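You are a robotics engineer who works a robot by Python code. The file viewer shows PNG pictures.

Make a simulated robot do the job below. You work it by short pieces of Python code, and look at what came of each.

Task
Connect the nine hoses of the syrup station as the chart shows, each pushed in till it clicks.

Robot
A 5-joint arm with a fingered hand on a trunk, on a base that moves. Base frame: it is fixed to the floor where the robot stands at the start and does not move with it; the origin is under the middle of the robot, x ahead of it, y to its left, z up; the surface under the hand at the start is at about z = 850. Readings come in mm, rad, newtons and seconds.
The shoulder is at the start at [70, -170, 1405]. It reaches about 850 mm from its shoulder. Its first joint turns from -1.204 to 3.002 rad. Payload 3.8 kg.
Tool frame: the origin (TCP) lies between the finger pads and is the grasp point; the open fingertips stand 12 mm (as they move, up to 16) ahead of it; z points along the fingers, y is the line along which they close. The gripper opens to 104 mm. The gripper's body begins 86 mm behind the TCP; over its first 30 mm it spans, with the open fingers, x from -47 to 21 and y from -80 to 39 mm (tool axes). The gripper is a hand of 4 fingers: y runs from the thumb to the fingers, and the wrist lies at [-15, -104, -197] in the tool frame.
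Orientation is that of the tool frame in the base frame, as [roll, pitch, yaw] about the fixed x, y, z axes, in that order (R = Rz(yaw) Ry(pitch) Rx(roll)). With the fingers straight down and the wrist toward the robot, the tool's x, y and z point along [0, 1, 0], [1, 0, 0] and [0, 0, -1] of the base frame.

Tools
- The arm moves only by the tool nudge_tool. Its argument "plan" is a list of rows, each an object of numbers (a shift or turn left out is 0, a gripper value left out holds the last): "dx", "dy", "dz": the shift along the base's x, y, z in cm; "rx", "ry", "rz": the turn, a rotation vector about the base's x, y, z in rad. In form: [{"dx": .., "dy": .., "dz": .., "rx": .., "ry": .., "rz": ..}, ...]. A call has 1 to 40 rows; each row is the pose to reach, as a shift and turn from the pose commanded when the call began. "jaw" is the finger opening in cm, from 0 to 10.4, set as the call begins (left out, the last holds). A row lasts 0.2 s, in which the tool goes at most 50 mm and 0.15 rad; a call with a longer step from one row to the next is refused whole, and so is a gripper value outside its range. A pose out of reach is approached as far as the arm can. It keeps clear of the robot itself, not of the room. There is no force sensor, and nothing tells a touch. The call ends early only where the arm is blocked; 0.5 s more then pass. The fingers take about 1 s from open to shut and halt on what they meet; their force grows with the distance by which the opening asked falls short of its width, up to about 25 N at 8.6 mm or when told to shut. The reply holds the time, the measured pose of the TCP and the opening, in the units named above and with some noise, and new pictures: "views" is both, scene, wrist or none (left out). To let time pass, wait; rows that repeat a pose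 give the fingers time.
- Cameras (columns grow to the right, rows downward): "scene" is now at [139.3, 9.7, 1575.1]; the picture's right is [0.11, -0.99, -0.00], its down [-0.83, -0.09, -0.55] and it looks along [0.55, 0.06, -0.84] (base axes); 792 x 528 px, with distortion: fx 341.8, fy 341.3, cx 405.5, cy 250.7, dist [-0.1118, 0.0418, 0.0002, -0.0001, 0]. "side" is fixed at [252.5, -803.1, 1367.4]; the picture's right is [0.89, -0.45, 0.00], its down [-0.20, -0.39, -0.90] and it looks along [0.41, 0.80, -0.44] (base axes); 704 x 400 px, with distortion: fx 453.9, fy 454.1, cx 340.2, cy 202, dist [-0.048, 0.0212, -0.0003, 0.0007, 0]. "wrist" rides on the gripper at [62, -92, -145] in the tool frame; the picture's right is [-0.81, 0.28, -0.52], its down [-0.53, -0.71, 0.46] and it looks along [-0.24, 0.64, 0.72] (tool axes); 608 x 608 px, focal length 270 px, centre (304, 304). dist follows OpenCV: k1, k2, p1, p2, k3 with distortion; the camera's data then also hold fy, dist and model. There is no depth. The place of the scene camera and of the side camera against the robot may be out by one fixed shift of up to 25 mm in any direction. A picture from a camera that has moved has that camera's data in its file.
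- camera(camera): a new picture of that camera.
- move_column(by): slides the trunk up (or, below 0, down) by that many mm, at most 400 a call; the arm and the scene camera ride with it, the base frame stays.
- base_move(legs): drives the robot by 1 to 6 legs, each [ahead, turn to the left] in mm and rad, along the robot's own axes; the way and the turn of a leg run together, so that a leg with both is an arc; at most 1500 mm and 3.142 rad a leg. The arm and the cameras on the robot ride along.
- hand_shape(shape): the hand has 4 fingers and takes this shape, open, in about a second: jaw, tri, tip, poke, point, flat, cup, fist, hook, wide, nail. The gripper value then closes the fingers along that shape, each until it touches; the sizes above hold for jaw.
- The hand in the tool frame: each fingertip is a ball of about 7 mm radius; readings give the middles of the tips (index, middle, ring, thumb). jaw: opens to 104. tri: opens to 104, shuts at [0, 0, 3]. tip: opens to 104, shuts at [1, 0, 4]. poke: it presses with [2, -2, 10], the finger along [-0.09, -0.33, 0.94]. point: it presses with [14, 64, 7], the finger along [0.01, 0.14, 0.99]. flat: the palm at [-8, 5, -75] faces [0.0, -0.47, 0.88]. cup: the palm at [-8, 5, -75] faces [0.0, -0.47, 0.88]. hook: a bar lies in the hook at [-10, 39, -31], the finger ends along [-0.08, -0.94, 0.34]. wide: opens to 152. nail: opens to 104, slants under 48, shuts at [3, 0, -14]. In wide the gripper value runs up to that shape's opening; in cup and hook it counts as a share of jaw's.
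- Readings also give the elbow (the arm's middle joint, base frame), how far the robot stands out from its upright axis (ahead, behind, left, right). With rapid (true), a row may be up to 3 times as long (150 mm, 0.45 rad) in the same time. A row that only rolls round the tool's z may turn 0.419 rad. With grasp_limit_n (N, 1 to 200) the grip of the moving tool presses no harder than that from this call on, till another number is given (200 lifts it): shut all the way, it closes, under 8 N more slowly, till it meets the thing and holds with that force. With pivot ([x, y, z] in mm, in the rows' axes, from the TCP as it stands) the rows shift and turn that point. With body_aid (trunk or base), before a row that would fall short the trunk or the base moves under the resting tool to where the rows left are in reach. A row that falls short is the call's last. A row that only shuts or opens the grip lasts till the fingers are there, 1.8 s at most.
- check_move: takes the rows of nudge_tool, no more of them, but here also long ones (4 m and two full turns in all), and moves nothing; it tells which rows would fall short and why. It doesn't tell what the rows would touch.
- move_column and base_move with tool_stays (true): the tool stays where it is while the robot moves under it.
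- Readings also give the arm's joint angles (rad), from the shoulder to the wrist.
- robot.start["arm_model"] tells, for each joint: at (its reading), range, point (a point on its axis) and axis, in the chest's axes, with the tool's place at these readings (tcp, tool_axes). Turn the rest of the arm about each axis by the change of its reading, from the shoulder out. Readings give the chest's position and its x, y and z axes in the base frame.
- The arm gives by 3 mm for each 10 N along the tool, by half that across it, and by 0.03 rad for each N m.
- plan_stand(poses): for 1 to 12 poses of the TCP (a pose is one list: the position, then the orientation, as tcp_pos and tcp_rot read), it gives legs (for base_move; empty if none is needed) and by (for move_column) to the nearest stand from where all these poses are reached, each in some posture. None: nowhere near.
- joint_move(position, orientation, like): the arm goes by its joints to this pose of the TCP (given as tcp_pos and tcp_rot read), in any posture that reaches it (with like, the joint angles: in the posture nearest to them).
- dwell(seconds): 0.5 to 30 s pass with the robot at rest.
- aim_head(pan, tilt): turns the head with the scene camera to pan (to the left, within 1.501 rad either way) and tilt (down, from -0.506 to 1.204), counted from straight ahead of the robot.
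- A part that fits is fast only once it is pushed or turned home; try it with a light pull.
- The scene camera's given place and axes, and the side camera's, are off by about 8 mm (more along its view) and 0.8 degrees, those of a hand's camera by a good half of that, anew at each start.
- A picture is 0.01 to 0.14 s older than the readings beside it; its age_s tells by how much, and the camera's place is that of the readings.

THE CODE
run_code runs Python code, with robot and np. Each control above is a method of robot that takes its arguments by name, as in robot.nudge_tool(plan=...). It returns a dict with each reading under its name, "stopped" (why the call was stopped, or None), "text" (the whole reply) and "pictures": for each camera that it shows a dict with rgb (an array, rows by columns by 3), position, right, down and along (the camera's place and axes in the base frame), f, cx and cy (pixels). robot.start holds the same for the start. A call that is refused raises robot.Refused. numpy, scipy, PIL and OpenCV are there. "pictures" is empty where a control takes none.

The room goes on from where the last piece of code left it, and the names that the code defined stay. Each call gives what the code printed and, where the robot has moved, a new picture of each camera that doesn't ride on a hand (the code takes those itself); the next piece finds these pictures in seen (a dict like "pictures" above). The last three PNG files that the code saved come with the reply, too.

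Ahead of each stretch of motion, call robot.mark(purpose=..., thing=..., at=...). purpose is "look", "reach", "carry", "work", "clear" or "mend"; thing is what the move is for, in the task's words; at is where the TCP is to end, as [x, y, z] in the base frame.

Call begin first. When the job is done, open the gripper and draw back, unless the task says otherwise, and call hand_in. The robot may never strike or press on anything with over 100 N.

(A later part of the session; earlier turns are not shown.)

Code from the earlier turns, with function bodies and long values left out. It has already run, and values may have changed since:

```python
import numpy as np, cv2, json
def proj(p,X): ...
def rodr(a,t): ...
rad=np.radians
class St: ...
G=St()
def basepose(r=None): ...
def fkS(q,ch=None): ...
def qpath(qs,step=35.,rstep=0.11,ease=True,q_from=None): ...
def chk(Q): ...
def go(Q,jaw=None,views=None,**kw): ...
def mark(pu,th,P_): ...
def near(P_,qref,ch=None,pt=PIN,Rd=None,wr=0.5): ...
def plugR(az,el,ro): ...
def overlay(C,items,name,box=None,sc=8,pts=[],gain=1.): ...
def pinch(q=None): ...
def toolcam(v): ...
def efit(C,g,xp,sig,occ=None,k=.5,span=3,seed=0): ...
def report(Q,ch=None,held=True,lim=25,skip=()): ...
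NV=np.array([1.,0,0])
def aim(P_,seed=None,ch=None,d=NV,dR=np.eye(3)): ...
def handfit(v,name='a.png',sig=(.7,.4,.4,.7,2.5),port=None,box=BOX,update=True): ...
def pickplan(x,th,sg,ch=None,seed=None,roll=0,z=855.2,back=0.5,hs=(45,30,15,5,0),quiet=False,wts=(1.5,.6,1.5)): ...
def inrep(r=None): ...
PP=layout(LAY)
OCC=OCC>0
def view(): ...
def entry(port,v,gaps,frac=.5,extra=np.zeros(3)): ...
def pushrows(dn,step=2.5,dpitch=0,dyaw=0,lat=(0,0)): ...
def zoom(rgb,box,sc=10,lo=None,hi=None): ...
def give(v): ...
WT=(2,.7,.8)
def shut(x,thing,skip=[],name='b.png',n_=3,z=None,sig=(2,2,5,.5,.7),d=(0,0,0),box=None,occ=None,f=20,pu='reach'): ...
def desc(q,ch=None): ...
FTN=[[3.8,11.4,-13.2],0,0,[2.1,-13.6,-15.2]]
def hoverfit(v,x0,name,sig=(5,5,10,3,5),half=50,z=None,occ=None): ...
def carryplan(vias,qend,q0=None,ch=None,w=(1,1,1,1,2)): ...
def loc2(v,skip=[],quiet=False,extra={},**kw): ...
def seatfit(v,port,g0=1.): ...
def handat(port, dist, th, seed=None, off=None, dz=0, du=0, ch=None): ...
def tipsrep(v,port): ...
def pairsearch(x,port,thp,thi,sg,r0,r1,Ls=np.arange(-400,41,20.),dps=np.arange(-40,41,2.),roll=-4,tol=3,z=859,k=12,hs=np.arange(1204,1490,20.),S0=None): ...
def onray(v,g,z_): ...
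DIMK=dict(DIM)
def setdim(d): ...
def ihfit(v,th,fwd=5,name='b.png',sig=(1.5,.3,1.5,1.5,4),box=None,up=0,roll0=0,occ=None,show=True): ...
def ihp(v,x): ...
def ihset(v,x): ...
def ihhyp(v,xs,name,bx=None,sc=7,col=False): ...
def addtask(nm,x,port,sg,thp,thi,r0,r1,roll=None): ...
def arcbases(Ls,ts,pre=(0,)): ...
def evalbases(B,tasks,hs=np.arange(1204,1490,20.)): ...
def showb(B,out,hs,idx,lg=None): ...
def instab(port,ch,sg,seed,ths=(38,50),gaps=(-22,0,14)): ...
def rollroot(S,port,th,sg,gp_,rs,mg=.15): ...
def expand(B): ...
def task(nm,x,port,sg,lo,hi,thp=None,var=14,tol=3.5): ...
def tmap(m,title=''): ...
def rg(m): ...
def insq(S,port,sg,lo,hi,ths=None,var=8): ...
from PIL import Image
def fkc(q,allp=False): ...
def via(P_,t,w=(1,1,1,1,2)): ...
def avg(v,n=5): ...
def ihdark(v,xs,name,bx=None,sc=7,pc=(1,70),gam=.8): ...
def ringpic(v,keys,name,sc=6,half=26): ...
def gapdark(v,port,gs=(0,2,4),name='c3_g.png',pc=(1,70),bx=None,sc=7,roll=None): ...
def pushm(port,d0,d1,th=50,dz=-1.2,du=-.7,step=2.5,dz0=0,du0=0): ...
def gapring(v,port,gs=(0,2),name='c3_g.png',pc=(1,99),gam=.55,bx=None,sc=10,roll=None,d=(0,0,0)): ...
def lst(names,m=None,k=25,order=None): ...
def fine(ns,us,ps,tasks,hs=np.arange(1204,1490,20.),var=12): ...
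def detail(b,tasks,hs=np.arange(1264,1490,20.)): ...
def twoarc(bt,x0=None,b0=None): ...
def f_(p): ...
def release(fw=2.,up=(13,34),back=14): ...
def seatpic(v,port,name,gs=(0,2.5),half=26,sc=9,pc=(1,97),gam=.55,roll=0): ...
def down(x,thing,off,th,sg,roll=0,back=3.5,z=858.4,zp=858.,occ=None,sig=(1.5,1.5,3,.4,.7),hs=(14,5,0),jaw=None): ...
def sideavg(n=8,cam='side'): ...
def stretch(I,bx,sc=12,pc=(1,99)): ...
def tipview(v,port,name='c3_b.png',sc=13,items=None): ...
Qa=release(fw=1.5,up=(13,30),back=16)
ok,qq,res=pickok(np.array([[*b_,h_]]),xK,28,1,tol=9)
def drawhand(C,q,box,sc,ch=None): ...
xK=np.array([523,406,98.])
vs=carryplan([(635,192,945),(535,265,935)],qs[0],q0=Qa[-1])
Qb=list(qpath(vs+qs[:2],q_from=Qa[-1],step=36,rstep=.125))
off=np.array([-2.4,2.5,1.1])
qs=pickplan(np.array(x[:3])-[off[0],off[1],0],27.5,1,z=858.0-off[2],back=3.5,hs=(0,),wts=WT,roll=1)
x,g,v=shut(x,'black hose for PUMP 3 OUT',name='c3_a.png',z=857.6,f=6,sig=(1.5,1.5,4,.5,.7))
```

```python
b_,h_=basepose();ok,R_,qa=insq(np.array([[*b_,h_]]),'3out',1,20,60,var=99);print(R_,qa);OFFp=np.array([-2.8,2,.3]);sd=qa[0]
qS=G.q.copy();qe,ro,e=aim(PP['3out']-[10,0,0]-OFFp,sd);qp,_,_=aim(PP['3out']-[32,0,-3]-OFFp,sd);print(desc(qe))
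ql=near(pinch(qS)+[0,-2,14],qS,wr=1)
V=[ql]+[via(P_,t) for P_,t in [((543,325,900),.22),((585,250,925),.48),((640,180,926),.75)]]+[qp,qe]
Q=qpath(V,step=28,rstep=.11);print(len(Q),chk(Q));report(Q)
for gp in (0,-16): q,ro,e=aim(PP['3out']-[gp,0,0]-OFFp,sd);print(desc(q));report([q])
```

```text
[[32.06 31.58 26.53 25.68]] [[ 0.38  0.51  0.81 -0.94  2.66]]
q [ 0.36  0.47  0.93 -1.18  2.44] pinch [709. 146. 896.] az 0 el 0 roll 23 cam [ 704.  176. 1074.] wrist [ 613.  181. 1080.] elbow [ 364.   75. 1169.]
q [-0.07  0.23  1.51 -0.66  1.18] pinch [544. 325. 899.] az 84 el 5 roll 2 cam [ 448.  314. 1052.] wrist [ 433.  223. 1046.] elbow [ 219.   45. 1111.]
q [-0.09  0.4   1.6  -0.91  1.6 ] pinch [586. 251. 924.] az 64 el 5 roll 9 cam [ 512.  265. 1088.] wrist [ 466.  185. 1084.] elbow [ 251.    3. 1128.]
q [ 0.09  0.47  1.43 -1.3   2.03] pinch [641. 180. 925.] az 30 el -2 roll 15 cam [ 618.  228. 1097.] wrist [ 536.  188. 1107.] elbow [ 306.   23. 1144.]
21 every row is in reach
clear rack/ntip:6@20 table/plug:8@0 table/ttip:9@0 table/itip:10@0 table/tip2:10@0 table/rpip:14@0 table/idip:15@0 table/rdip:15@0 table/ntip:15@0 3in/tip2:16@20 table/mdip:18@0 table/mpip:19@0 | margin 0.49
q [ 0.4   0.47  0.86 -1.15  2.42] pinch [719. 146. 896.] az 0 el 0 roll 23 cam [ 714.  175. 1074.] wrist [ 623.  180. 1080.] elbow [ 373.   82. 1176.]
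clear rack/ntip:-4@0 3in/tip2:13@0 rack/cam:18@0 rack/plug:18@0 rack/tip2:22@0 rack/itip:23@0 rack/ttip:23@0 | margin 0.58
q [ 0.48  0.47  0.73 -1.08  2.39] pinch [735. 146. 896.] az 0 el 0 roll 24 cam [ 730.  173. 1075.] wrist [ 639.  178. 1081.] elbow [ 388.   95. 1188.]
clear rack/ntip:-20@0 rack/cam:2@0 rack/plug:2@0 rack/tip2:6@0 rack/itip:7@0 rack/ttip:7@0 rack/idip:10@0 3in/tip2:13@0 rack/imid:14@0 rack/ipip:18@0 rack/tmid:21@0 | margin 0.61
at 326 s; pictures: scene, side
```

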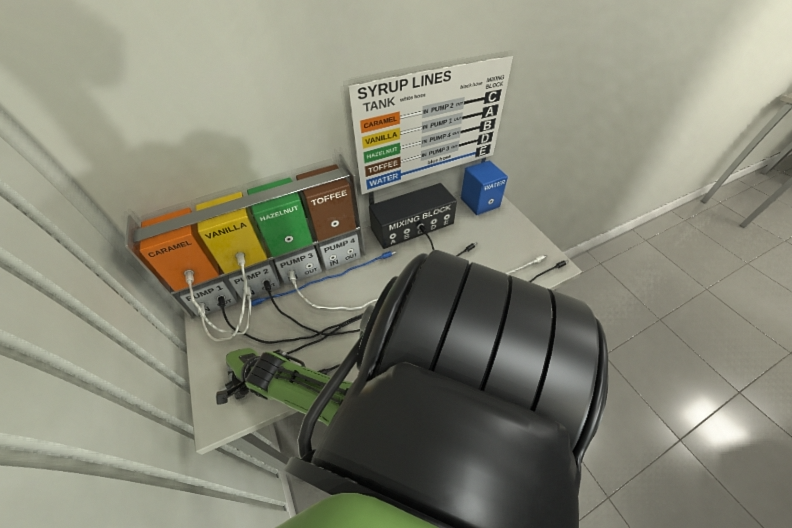

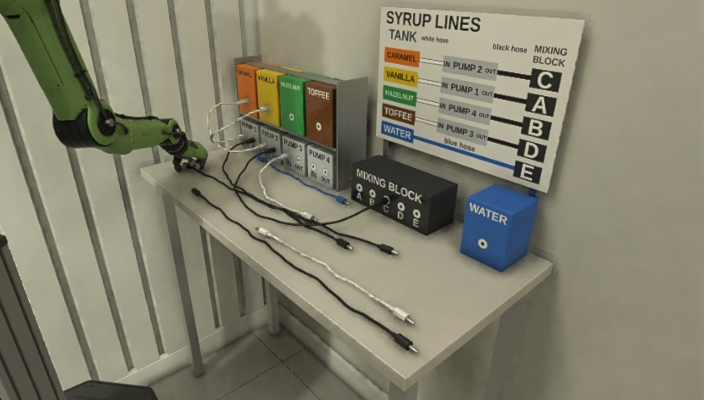

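```python
qe,ro,e=aim(PP['3out']-[13,0,0]-OFFp,sd);V[-1]=qe;Q=qpath(V,step=28,rstep=.11)
mark('carry','black hose to PUMP 3 OUT',fkS(qe)[0]);r=go([qS,qS]+list(Q),grasp_limit_n=13,views='wrist');v=avg(loc2(view()),3)
handfit(v,'c3_a.png',sig=(.8,.5,.5,2,3),port='3out');inrep();print(r['fingertips'])
def sidepic(v,port,name='c3_b.png'):
    Cs_=sideavg();Tp,TR=v['T'];uv=proj(Cs_,[PP[port]])[0].round().astype(int)
    overlay(Cs_,[(Tp+TR@G.c,TR@G.Rp)],name,box=(uv[0]-30,uv[1]-18,uv[0]+20,uv[1]+24),sc=16,pts=[PP[port]],gain=1.4)
sidepic(v,'3out');Image.fromarray(v['C']['rgb']).resize((1216,1216),Image.LANCZOS).save('c3_w.png')
```

```text
t 331.3 stop None pinch [702.1 147.5 896.5] err [-3.8  2.1 -0. ] [0.19 0.06 0.26] gap 9.4 dq [-0.009 -0.005  0.014 -0.004  0.002] base [ -3.2 178.1] 42.04 1442.9
marks 3out 4in 4out p3a p3b p3m p4a p4b p4m p4i maxres 0.22 d [ 0.8  1.1 -0.9  0.7 -0.5 -0.7] pinch [702.7 148.  895.2] off [-3.2  2.4 -1.2]
in hand change [-0.1  0.4 -0.1  1.8  5.1  0.1] 268 tip moved [-0.2  1.4  2.7]
tip-port [-13.6   0.5   1.5] axis deg [-0.5  5.3]
plug centre vs tips (fwd,left,up) [ 4.2 -0.7 -1. ] yaw 4.7 theta 22.2 tip dist 25.3
[[2.6, 10.9, -13.1], [-7.7, -1.9, -57.7], [-25.3, -4.2, -66.0], [3.7, -14.3, -14.6]]
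at 331 s; pictures: scene, side, c3_a.png, c3_b.png, c3_w.png
```

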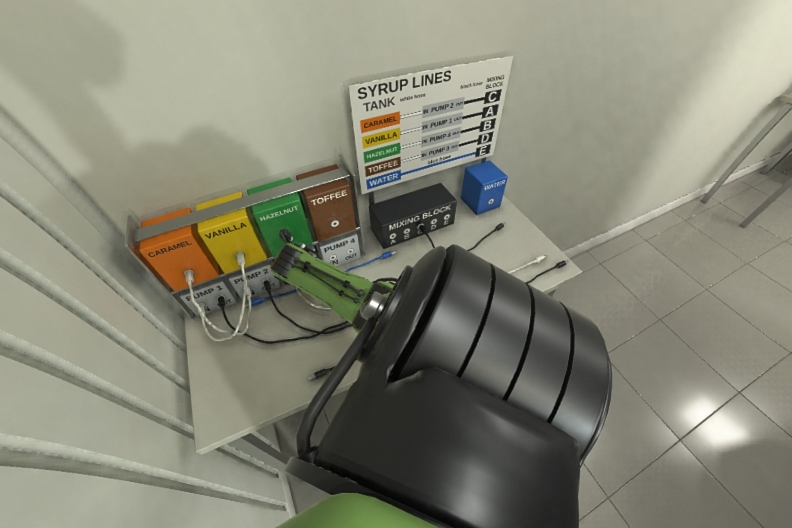

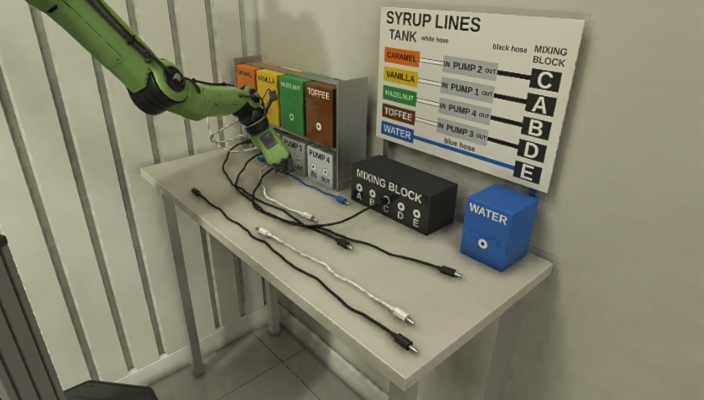

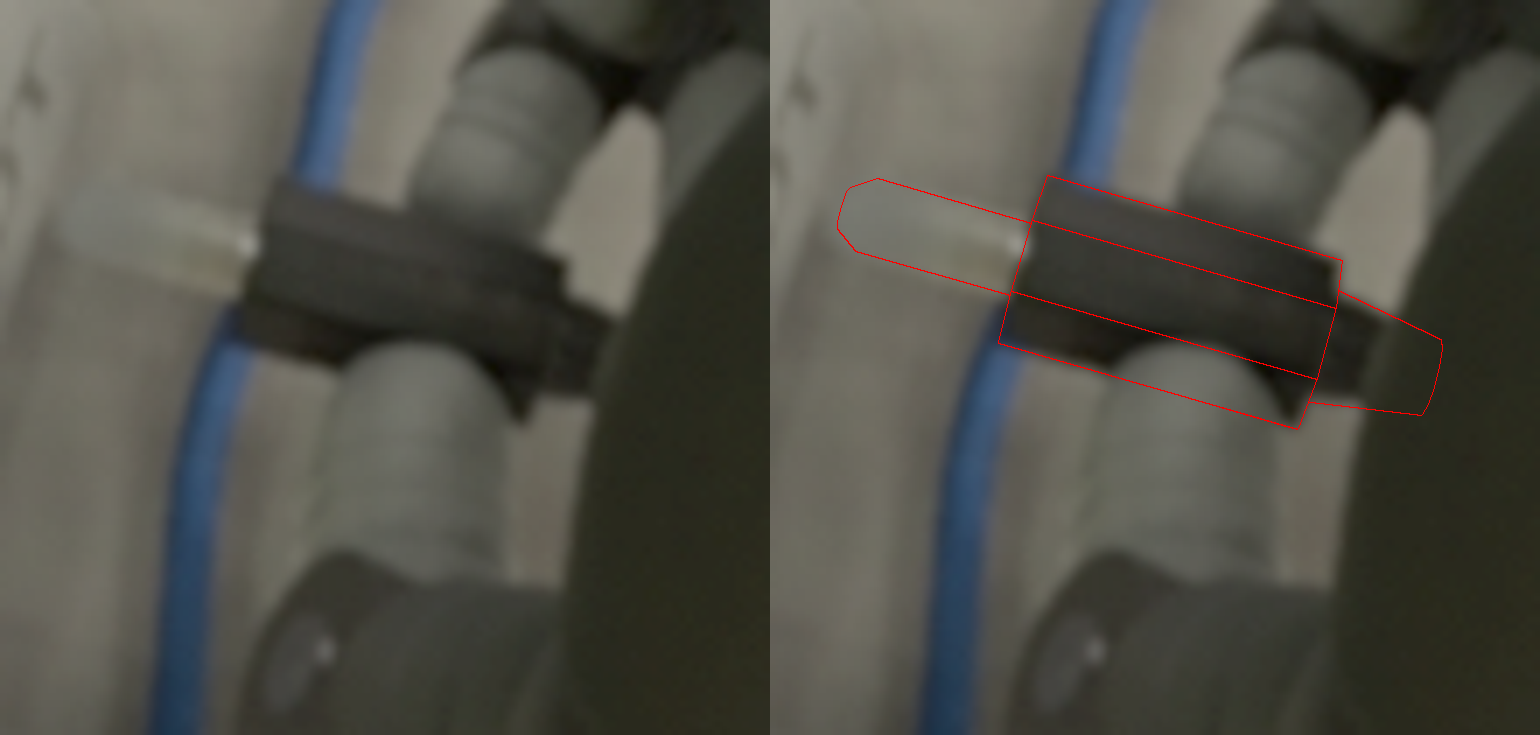

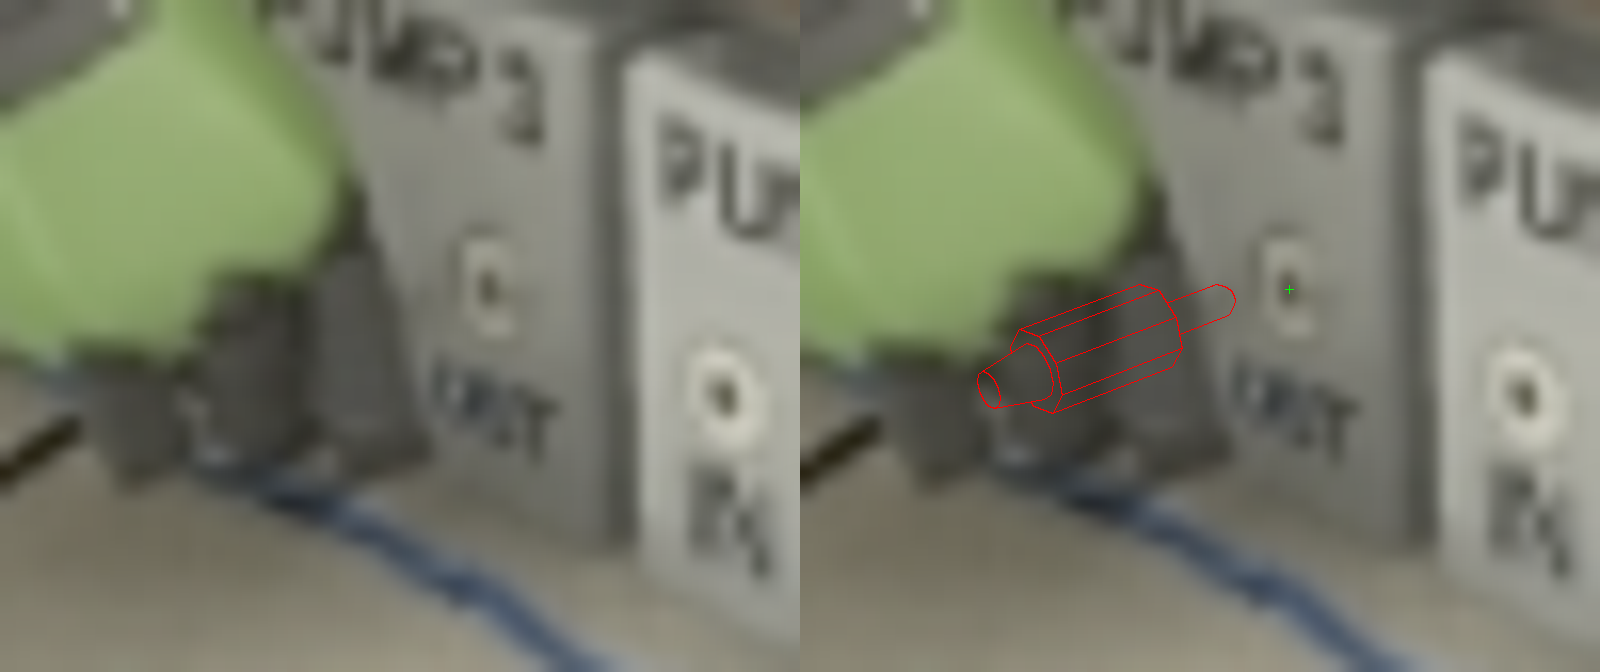

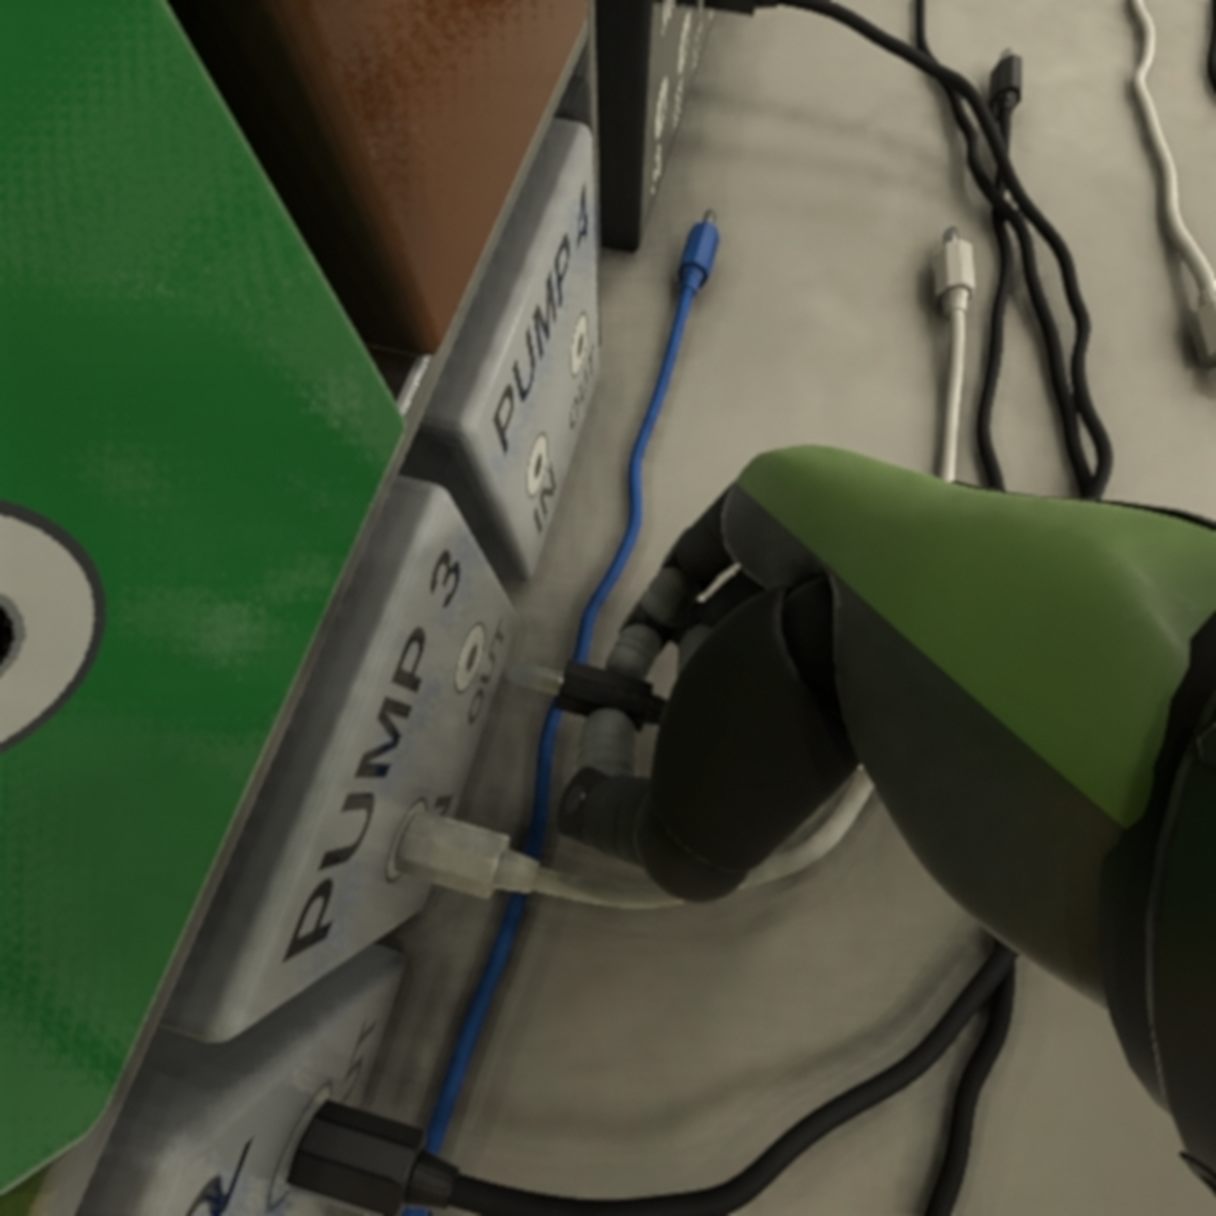

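```python
def pitchscan(v,c0,R0_,ps=np.arange(-6,13,2.)):
    C=toolcam(v);ft=np.array(v['r']['fingertips']);yp=np.array(FTN[0])-FTN[3];yp/=np.linalg.norm(yp);p_=R0_[:,0];l=yp-p_*(yp@p_);l/=np.linalg.norm(l);l*=-G.sg;F=np.stack([p_,l,np.cross(p_,l)],1);m_=(np.array(FTN[0])+FTN[3])/2;out=[]
    for pp in ps:
        def g(x):
            Rr=F@plugR(rad(x[3]),rad(pp),0)@F.T
            return m_+Rr@(c0-m_)+F@x[:3],Rr@R0_@rodr(NV,x[4])
        x,sc_=efit(C,g,[0,0,0,pp*.65,0],[1.5,1,.2,4,.1],OCC,k=1.,span=4);out.append((pp,round(sc_,1),x.round(2)))
    return out
vr,c0_,R0r=G.ref
for nm,v_ in(('ref',vr),('now',v)):
    print(nm)
    for o in pitchscan(v_,c0_,R0r): print(' ',o)
```

```text
ref
  (np.float64(-6.0), np.float64(279.8), array([-0.24, -0.03, -0.05, -4.24,  0.77]))
  (np.float64(-4.0), np.float64(284.7), array([-0.24, -0.03, -0.04, -3.02,  0.78]))
  (np.float64(-2.0), np.float64(286.4), array([-0.17, -0.04, -0.02, -1.56,  0.78]))
  (np.float64(0.0), np.float64(287.9), array([-0.05, -0.09, -0.04,  0.08,  0.78]))
  (np.float64(2.0), np.float64(291.5), array([ 0.09,  0.  , -0.01,  1.18,  0.78]))
  (np.float64(4.0), np.float64(294.0), array([ 0.26, -0.01, -0.04,  2.29,  0.78]))
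  (np.float64(6.0), np.float64(295.2), array([ 0.41,  0.05, -0.04,  3.48,  0.78]))
  (np.float64(8.0), np.float64(298.3), array([0.49, 0.18, 0.01, 4.58, 0.78]))
  (np.float64(10.0), np.float64(300.9), array([ 0.54,  0.12, -0.01,  5.99,  0.78]))
  (np.float64(12.0), np.float64(297.0), array([ 0.66,  0.11, -0.03,  7.29,  0.77]))
now
  (np.float64(-6.0), np.float64(251.2), array([-0.64,  0.07, -0.08, -6.39,  0.78]))
  (np.float64(-4.0), np.float64(255.7), array([-0.58,  0.49, -0.05, -4.2 ,  0.12]))
  (np.float64(-2.0), np.float64(254.3), array([-0.47,  0.42, -0.11, -2.81,  0.13]))
  (np.float64(0.0), np.float64(254.5), array([-0.42,  0.49, -0.1 , -1.97,  0.09]))
  (np.float64(2.0), np.float64(260.3), array([-0.21,  0.47, -0.01, -0.66,  0.09]))
  (np.float64(4.0), np.float64(268.9), array([-0.22,  0.36, -0.08,  1.28,  0.09]))
  (np.float64(6.0), np.float64(273.2), array([-0.04,  0.49, -0.03,  2.25,  0.09]))
  (np.float64(8.0), np.float64(276.0), array([ 0.1 ,  0.45, -0.05,  3.68,  0.09]))
  (np.float64(10.0), np.float64(279.3), array([0.28, 0.5 , 0.02, 4.94, 0.08]))
  (np.float64(12.0), np.float64(276.7), array([0.47, 0.51, 0.04, 6.09, 0.08]))
at 331 s; pictures: none, as the robot has not moved
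```

```python
def hypP(v,pp,c0=None,R0_=None):
    c0=G.ref[1] if c0 is None else c0;R0_=G.ref[2] if R0_ is None else R0_
    C=toolcam(v);yp=np.array(FTN[0])-FTN[3];yp/=np.linalg.norm(yp);p_=R0_[:,0];l=yp-p_*(yp@p_);l/=np.linalg.norm(l);l*=-G.sg;F=np.stack([p_,l,np.cross(p_,l)],1);m_=(np.array(FTN[0])+FTN[3])/2
    def g(x):
        Rr=F@plugR(rad(x[3]),rad(pp),0)@F.T
        return m_+Rr@(c0-m_)+F@x[:3],Rr@R0_@rodr(NV,x[4])
    x,sc_=efit(C,g,[0,0,0,pp*.65,0],[1.5,1,.2,4,.1],OCC,k=1.,span=4);return g(x)
HP={pp:hypP(v,pp) for pp in (0,3,6)}
def hosepic(v,HP,port,name='c3_b.png',sc=14):
    Cs_=sideavg(10);Tp,TR=v['T'];uv=proj(Cs_,[PP[port]])[0].round().astype(int);bx=(uv[0]-52,uv[1]-12,uv[0]+8,uv[1]+44);im=stretch(Cs_['avg'],bx,sc,(0,100));im=(255*(im/255.)**.7).astype(np.uint8);im2=im.copy()
    for (pp,(c_,R)),co in zip(HP.items(),[(255,0,0),(0,255,0),(0,128,255)]):
        for s_ in np.r_[np.arange(-90,-20,5.),28]:
            a_=(proj(Cs_,[Tp+TR@(c_+s_*R[:,0])])[0]-[bx[0],bx[1]]+.5)*sc;cv2.circle(im2,tuple(a_.round().astype(int).tolist()),2,co,-1)
        print(pp,Tp+TR@(c_+28*R[:,0])-PP[port])
    Image.fromarray(np.hstack([im,im2])).save(name)
hosepic(v,HP,'3out');Image.fromarray(zoom(sideavg(2,'scene')['rgb'],(240,230,400,380),7)).save('c3_a.png')
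```

```text
0 [-13.87   0.03  -1.93]
3 [-13.57   0.2    0.12]
6 [-13.49   0.65   2.26]
at 331 s; pictures: c3_b.png, c3_a.png
```

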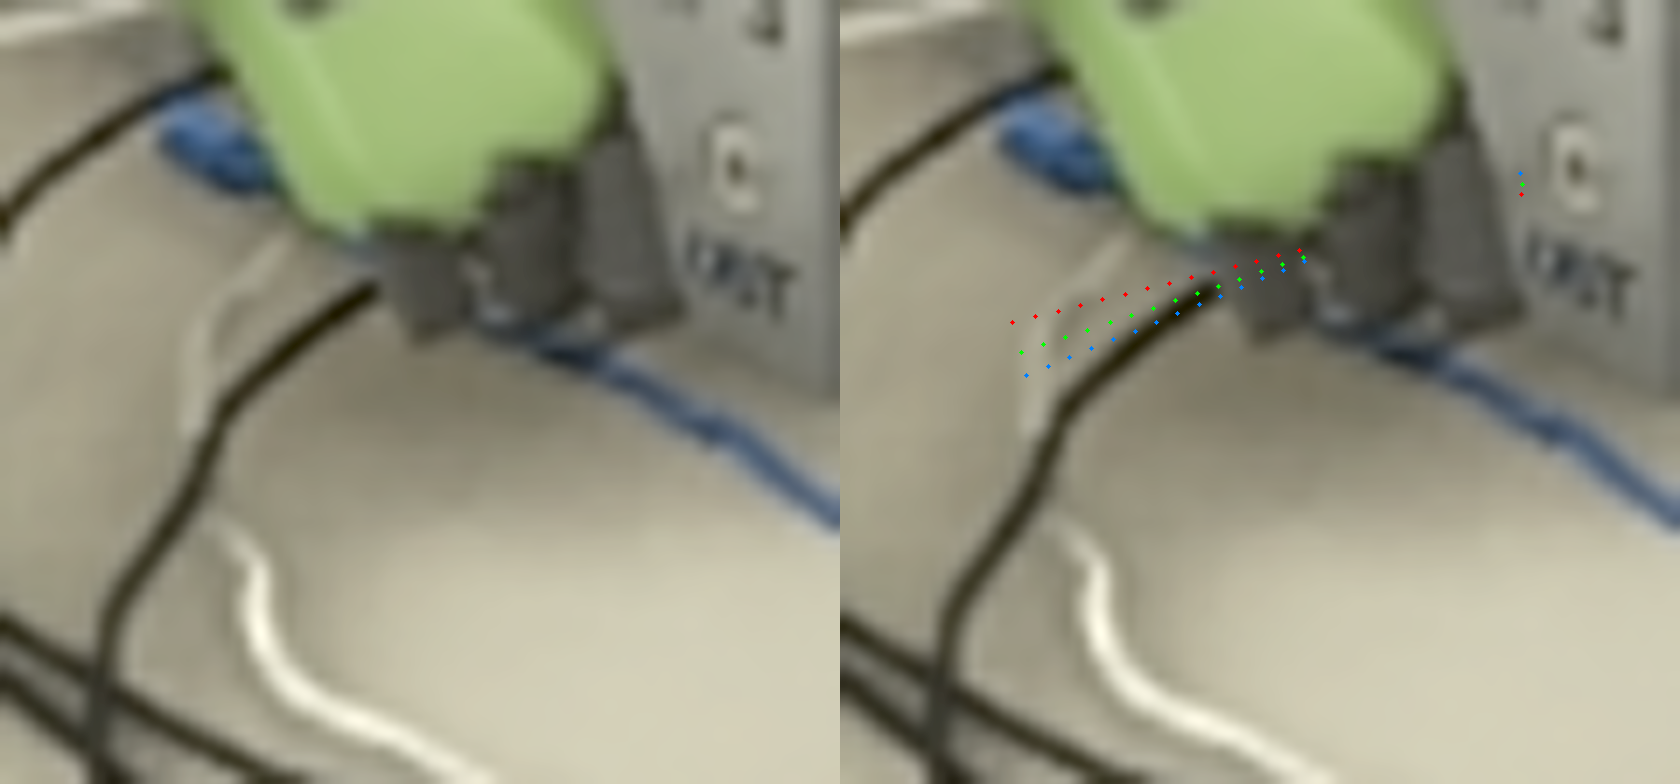

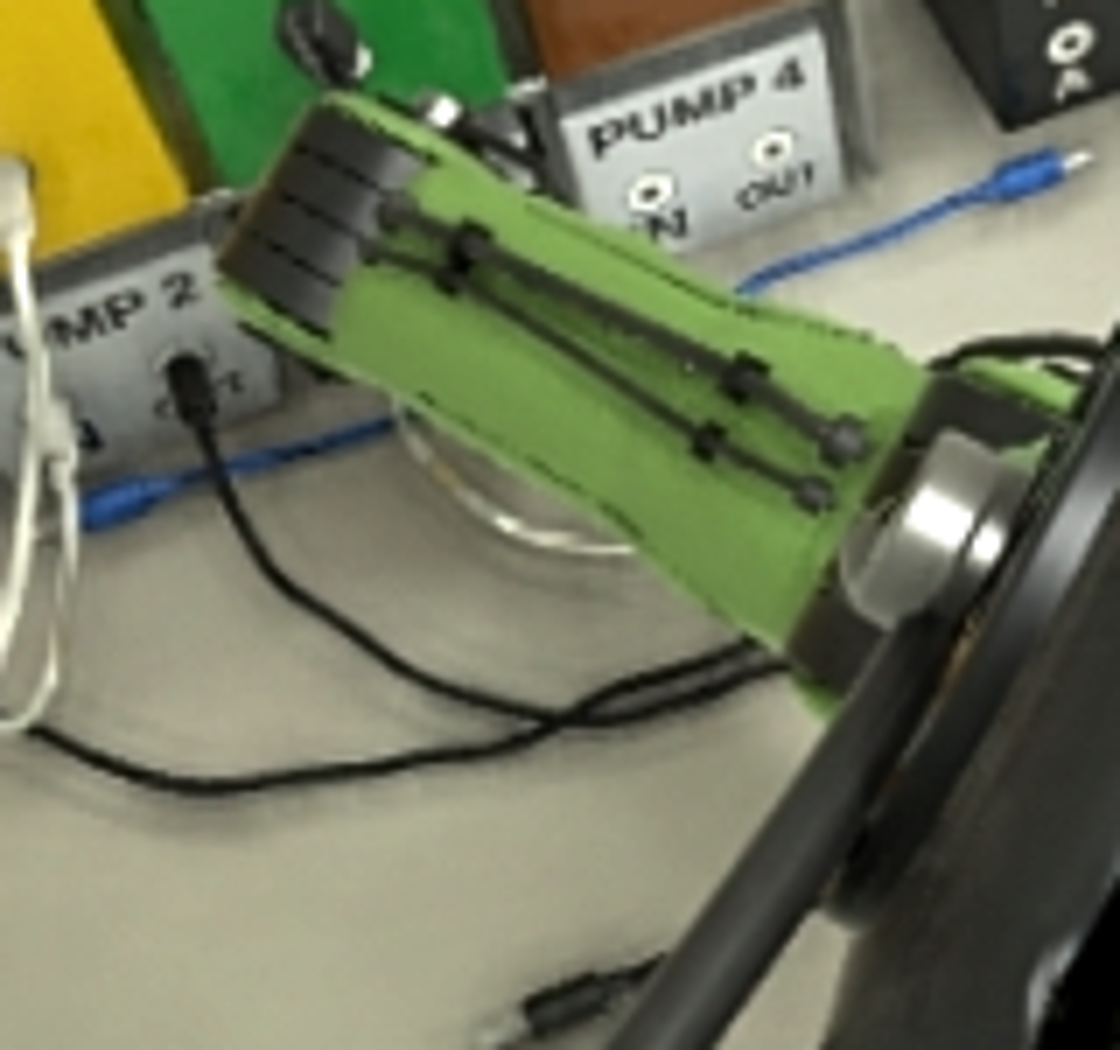

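```python
def setpose(cR): G.c,G.Rp=cR;G.ax=G.Rp[:,0];G.tip=G.c+28*G.ax
setpose(hypP(v,2.2));inrep()
Q=entry('3out',v,[9,5.5,2.5],frac=.6);mark('work','black hose into PUMP 3 OUT',fkS(Q[-1])[0]);v0=v;r=go(Q,views='wrist');v=avg(loc2(view()),5)
handfit(v,'c3_a.png',sig=(.5,.4,.2,2,.3),port='3out');tipview(v,'3out');print(give(v)[0])
```

```text
plug centre vs tips (fwd,left,up) [ 4.1 -0.8 -0.9] yaw 2.4 theta 25.2 tip dist 25.3
t 332.4 stop None pinch [714.  147.  897.1] err [-3.   2.1 -0.4] [ 0.19 -0.02  0.08] gap 9.4 dq [-0.011 -0.004  0.018 -0.008  0.005] base [ -3.2 178.1] 42.04 1442.9
marks p3a p3b p3m p4a maxres 0.1 d [ 0.2  0.8 -0.2  0.   0.1 -0.4] pinch [713.9 147.6 897.1] off [-3.   2.6 -0.4]
in hand change [-0.1 -0.4 -0.   0.1  0.1  0.7] 249 tip moved [-0.1 -0.3  0. ]
tip-port [-2.4 -0.2  0.7] axis deg [-0.5  0.9]
[[-3.    2.06 -0.4 ]
 [-3.64  2.56 -1.03]
 [-3.38  1.54  0.04]]
at 332 s; pictures: scene, side, c3_a.png, c3_b.png
```

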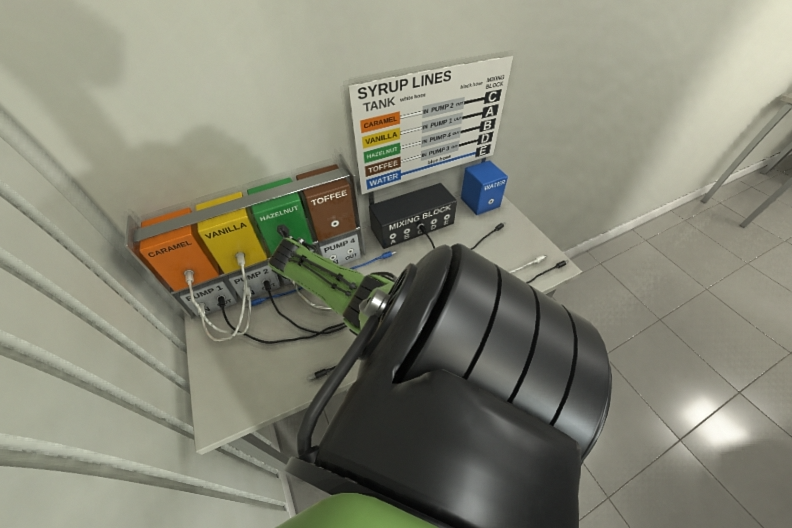

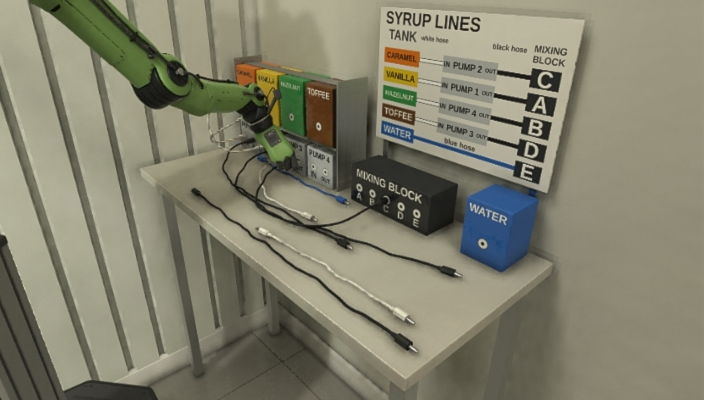

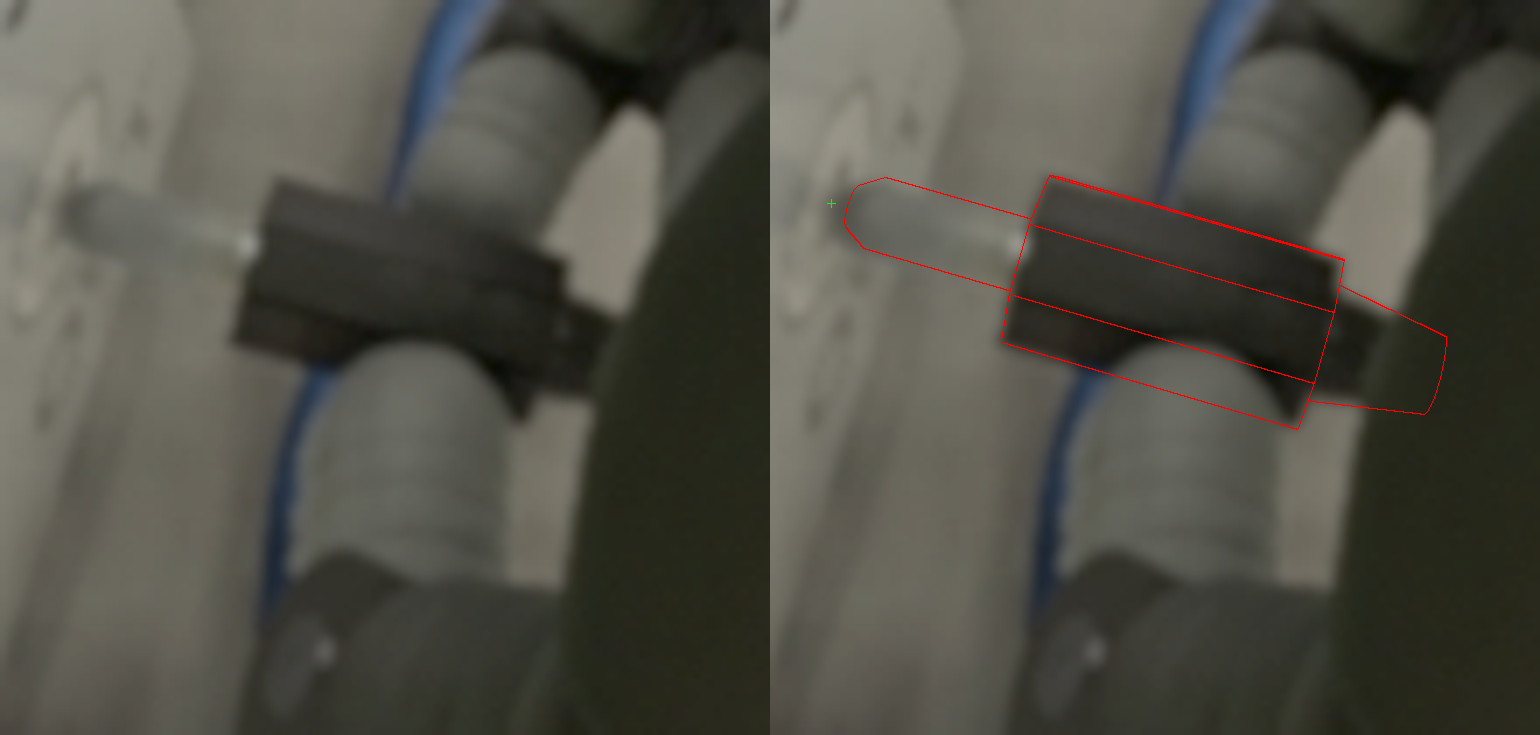

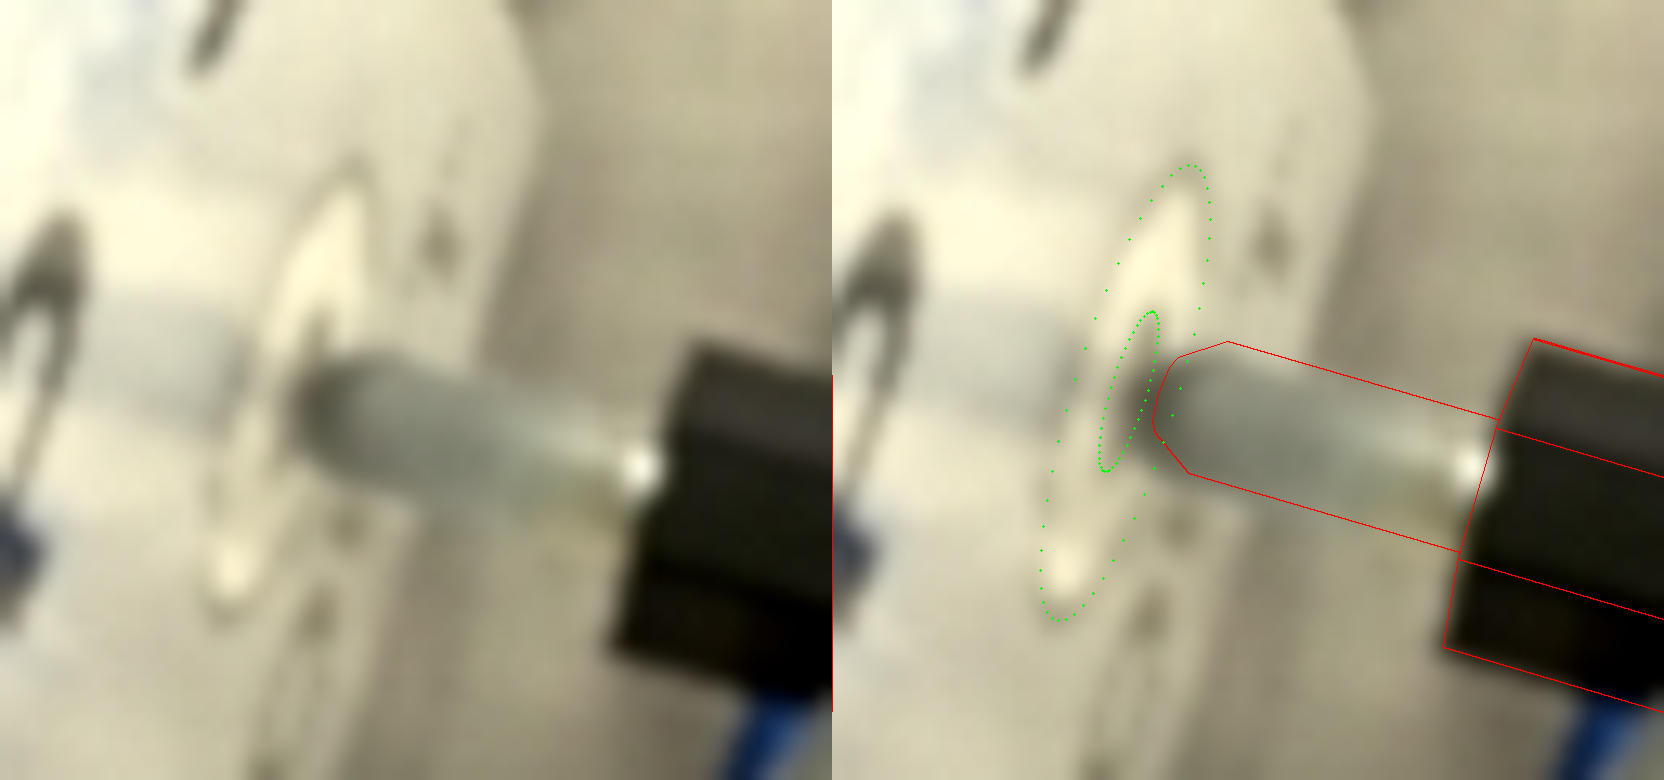

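```python
Q=np.r_[pushrows(1.2,step=1.7,lat=(-.25,-.5))];qa_=Q[-1];Q=list(Q)+[aim(fkS(qa_)[0]+fkS(qa_)[1]@G.tip+[d_,0,0],qa_,d=fkS(qa_)[1]@G.ax)[0] for d_ in (1.6,3.2,4.8)]
def enter(dn=6.,lat=(0,0)):
    qa_=pushrows(1.2,step=1.7,lat=lat)[-1];p_,R=fkS(qa_);return [qa_]+[aim(p_+R@G.tip+[d_,0,0],qa_,d=R@G.ax)[0] for d_ in np.linspace(0,dn-1.2,4)[1:]]
mark('work','black hose into PUMP 3 OUT',fkS(Q[-1])[0]);v1=v;r=go(Q,views='wrist');v=avg(loc2(view(),skip=['3out']),4)
handfit(v,'c3_a.png',sig=(.8,.5,.2,2,.3),port='3out',update=False);tipview(v,'3out');print(give(v)[0])
```

```text
t 333.7 stop None pinch [717.4 146.5 894.7] err [-5.6  1.8 -2.3] [-0.09  0.12  0.37] gap 9.7 dq [-0.015 -0.003  0.022 -0.008 -0.002] base [ -3.2 178.1] 42.04 1442.9
marks p3a p3m p4a maxres 0.1 d [ 0.5 -0.2  0.2  0.2  0.1 -0.1] pinch [717.5 146.5 895.3] off [-5.5  1.8 -1.6]
in hand change [-1.8 -0.5 -0.   1.6  0.   0.8] 257 tip moved [-1.8  0.4  0. ]
tip-port [-0.7 -0.7 -0.9] axis deg [1.2 1.5]
[[-5.58  1.77 -2.29]
 [-4.44  1.45 -1.91]
 [-6.33  2.24 -1.3 ]]
at 334 s; pictures: scene, side, c3_a.png, c3_b.png
```

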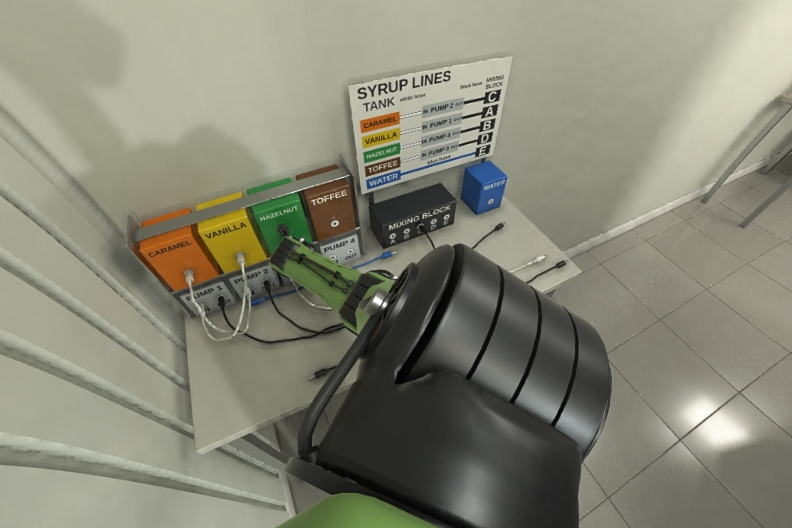

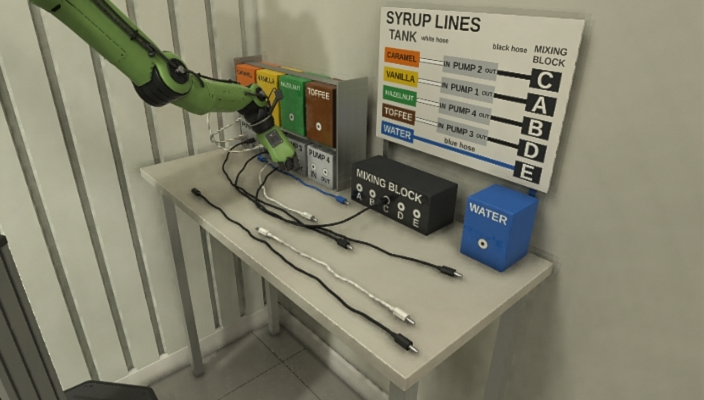

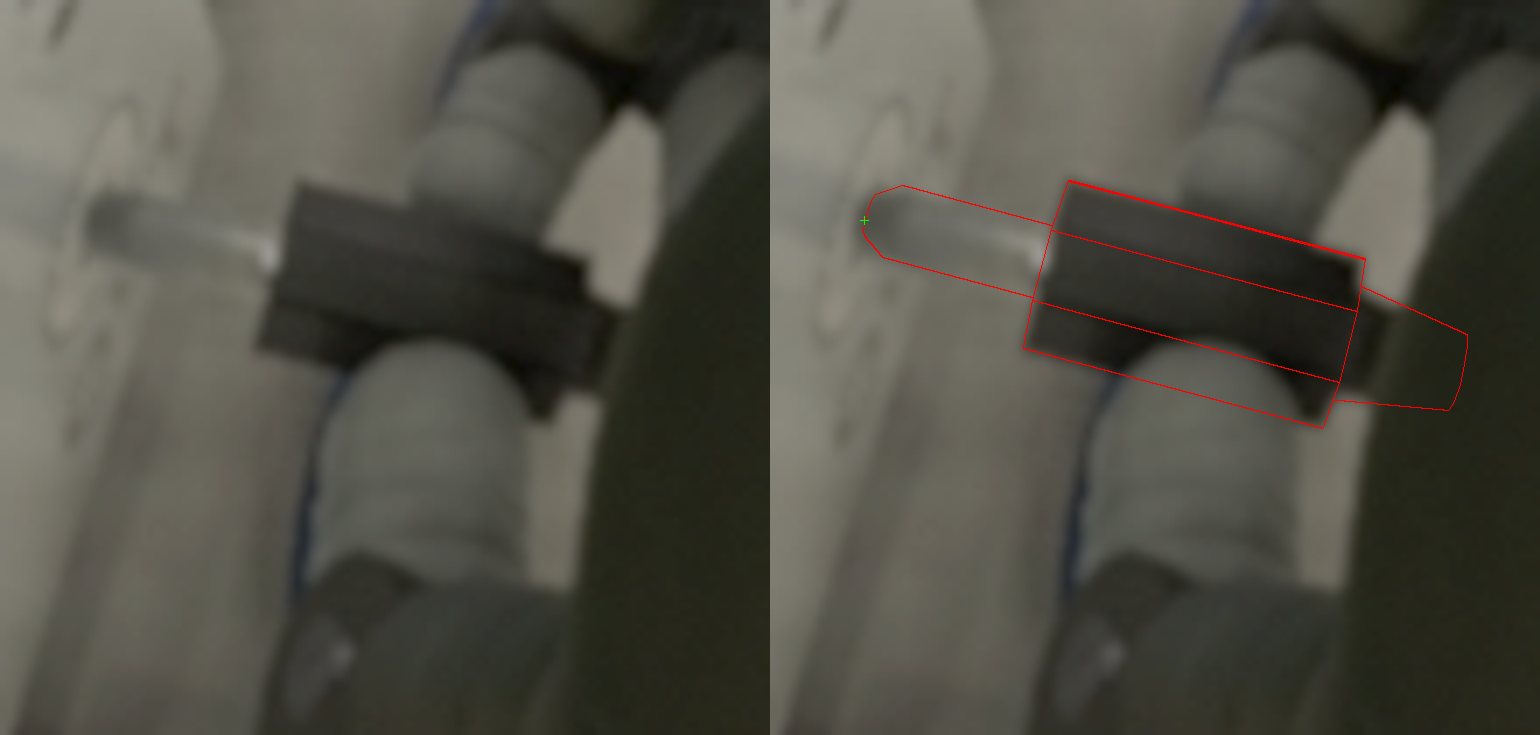

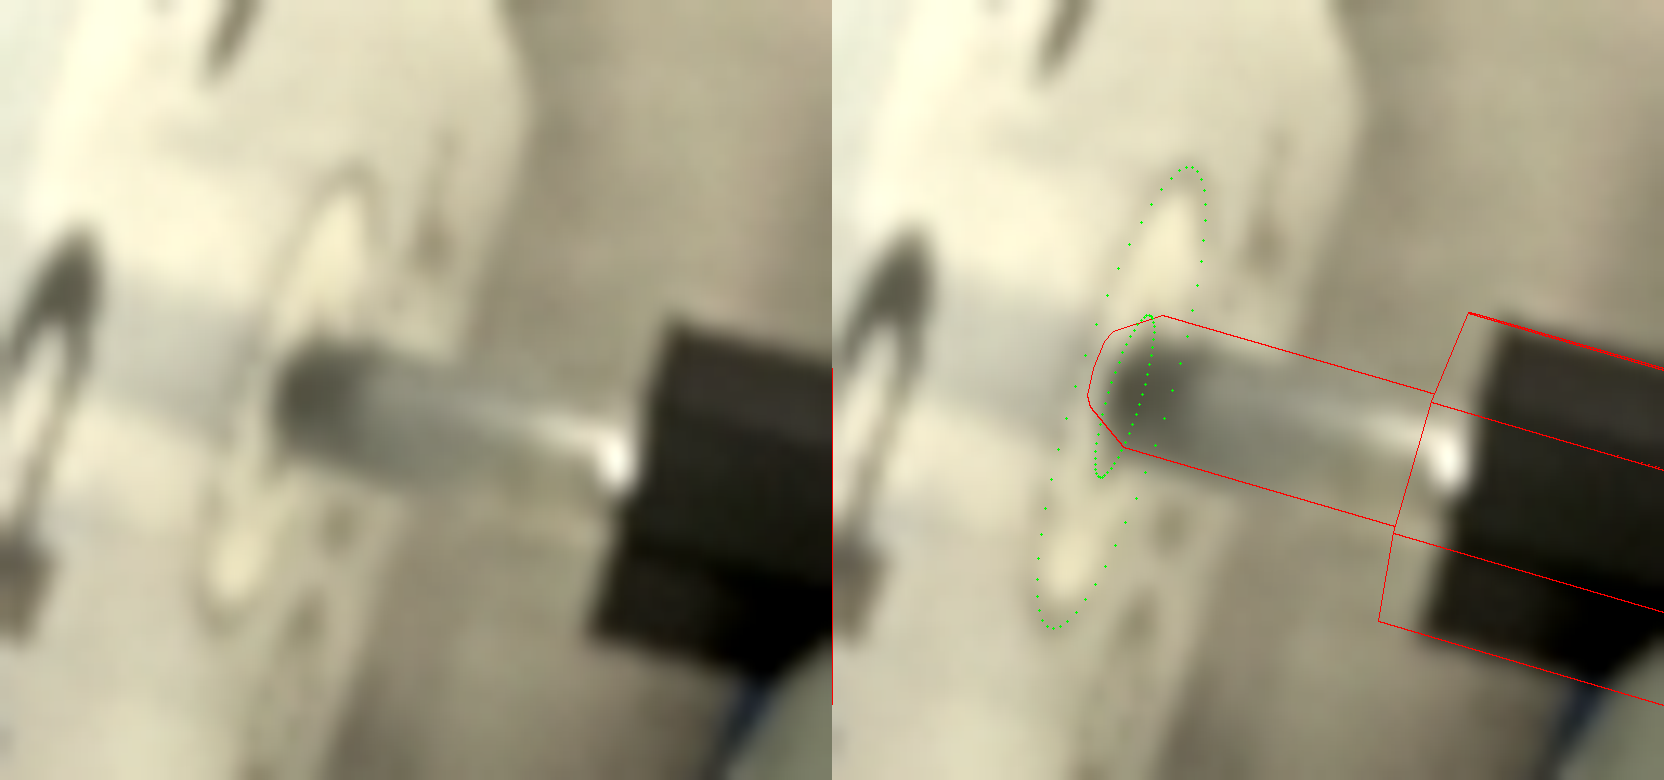

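```python
Cs_=sideavg(24);uv=proj(Cs_,[PP['3out']])[0];print(uv);u0=uv.round().astype(int);bx=(u0[0]-9,u0[1]-8,u0[0]+7,u0[1]+8)
I=Cs_['avg'].mean(2);np.set_printoptions(linewidth=200);print(I[bx[1]:bx[3],bx[0]:bx[2]].round().astype(int));print(bx)
im=stretch(Cs_['avg'],bx,44,(0,100));im2=im.copy();t=np.linspace(0,2*np.pi,50)
for R_ in (3.8,10.8):
    for a_ in (proj(Cs_,PP['3out']+np.c_[0*t,R_*np.cos(t),R_*np.sin(t)])-[bx[0],bx[1]]+.5)*44: cv2.circle(im2,tuple(a_.round().astype(int).tolist()),1,(0,255,0),-1)
for s_ in range(0,18,2): a_=(proj(Cs_,[PP['3out']-[s_,0,0]])[0]-[bx[0],bx[1]]+.5)*44;cv2.circle(im2,tuple(a_.round().astype(int).tolist()),2,(255,0,0),-1)
Image.fromarray(np.hstack([im,im2])).save('c3_a.png');SIDE1=Cs_
HP={pp:hypP(v,pp) for pp in (0,3,6)};hosepic(v,HP,'3out')
```

```text
[298.11 159.6 ]
[[112 111 111 108  95  57  41  84  95  94  96  97  96  96  97  89]
 [109 108 105 104  91  55  34  64  95  96  96  96  97  94  93  87]
 [106 103 100  96  75  44  31  56  97  97  95  95  95  93  92  86]
 [102  99  95  84  54  32  33  52  87  93  93  93  93  91  89  85]
 [ 93  90  83  63  36  35  43  47  66  83  83  89  90  89  87  85]
 [ 45  51  66  48  41  48  49  50  61 108  93  85  88  87  87  85]
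 [ 32  27  38  23  40  52  52  48  50  86  95  86  87  87  86  83]
 [ 35  27  18  17  40  51  52  48  45  60  84  82  83  85  86  82]
 [ 34  30  20  17  38  51  53  50  47  46  70  73  77  81  82  81]
 [ 36  36  28  20  37  52  54  51  48  53  79  73  74  77  78  80]
 [ 42  39  30  22  34  51  53  51  48  58  81  71  72  74  76  79]
 [ 40  37  33  38  34  50  53  49  52  52  64  68  73  75  75  77]
 [ 39  35  30  32  33  54  57  54  51  48  57  71  72  71  73  76]
 [ 40  36  28  22  29  48  55  54  52  50  55  67  70  70  71  75]
 [ 41  38  31  24  32  44  56  57  53  48  46  53  58  68  72  73]
 [ 41  38  32  28  38  39  50  50  45  41  38  47  34  45  71  74]]
(np.int64(289), np.int64(152), np.int64(305), np.int64(168))
0 [-0.99 -0.92 -2.36]
3 [-0.59 -0.45 -0.28]
6 [-0.54  0.03  1.94]
at 334 s; pictures: c3_a.png, c3_b.png
```

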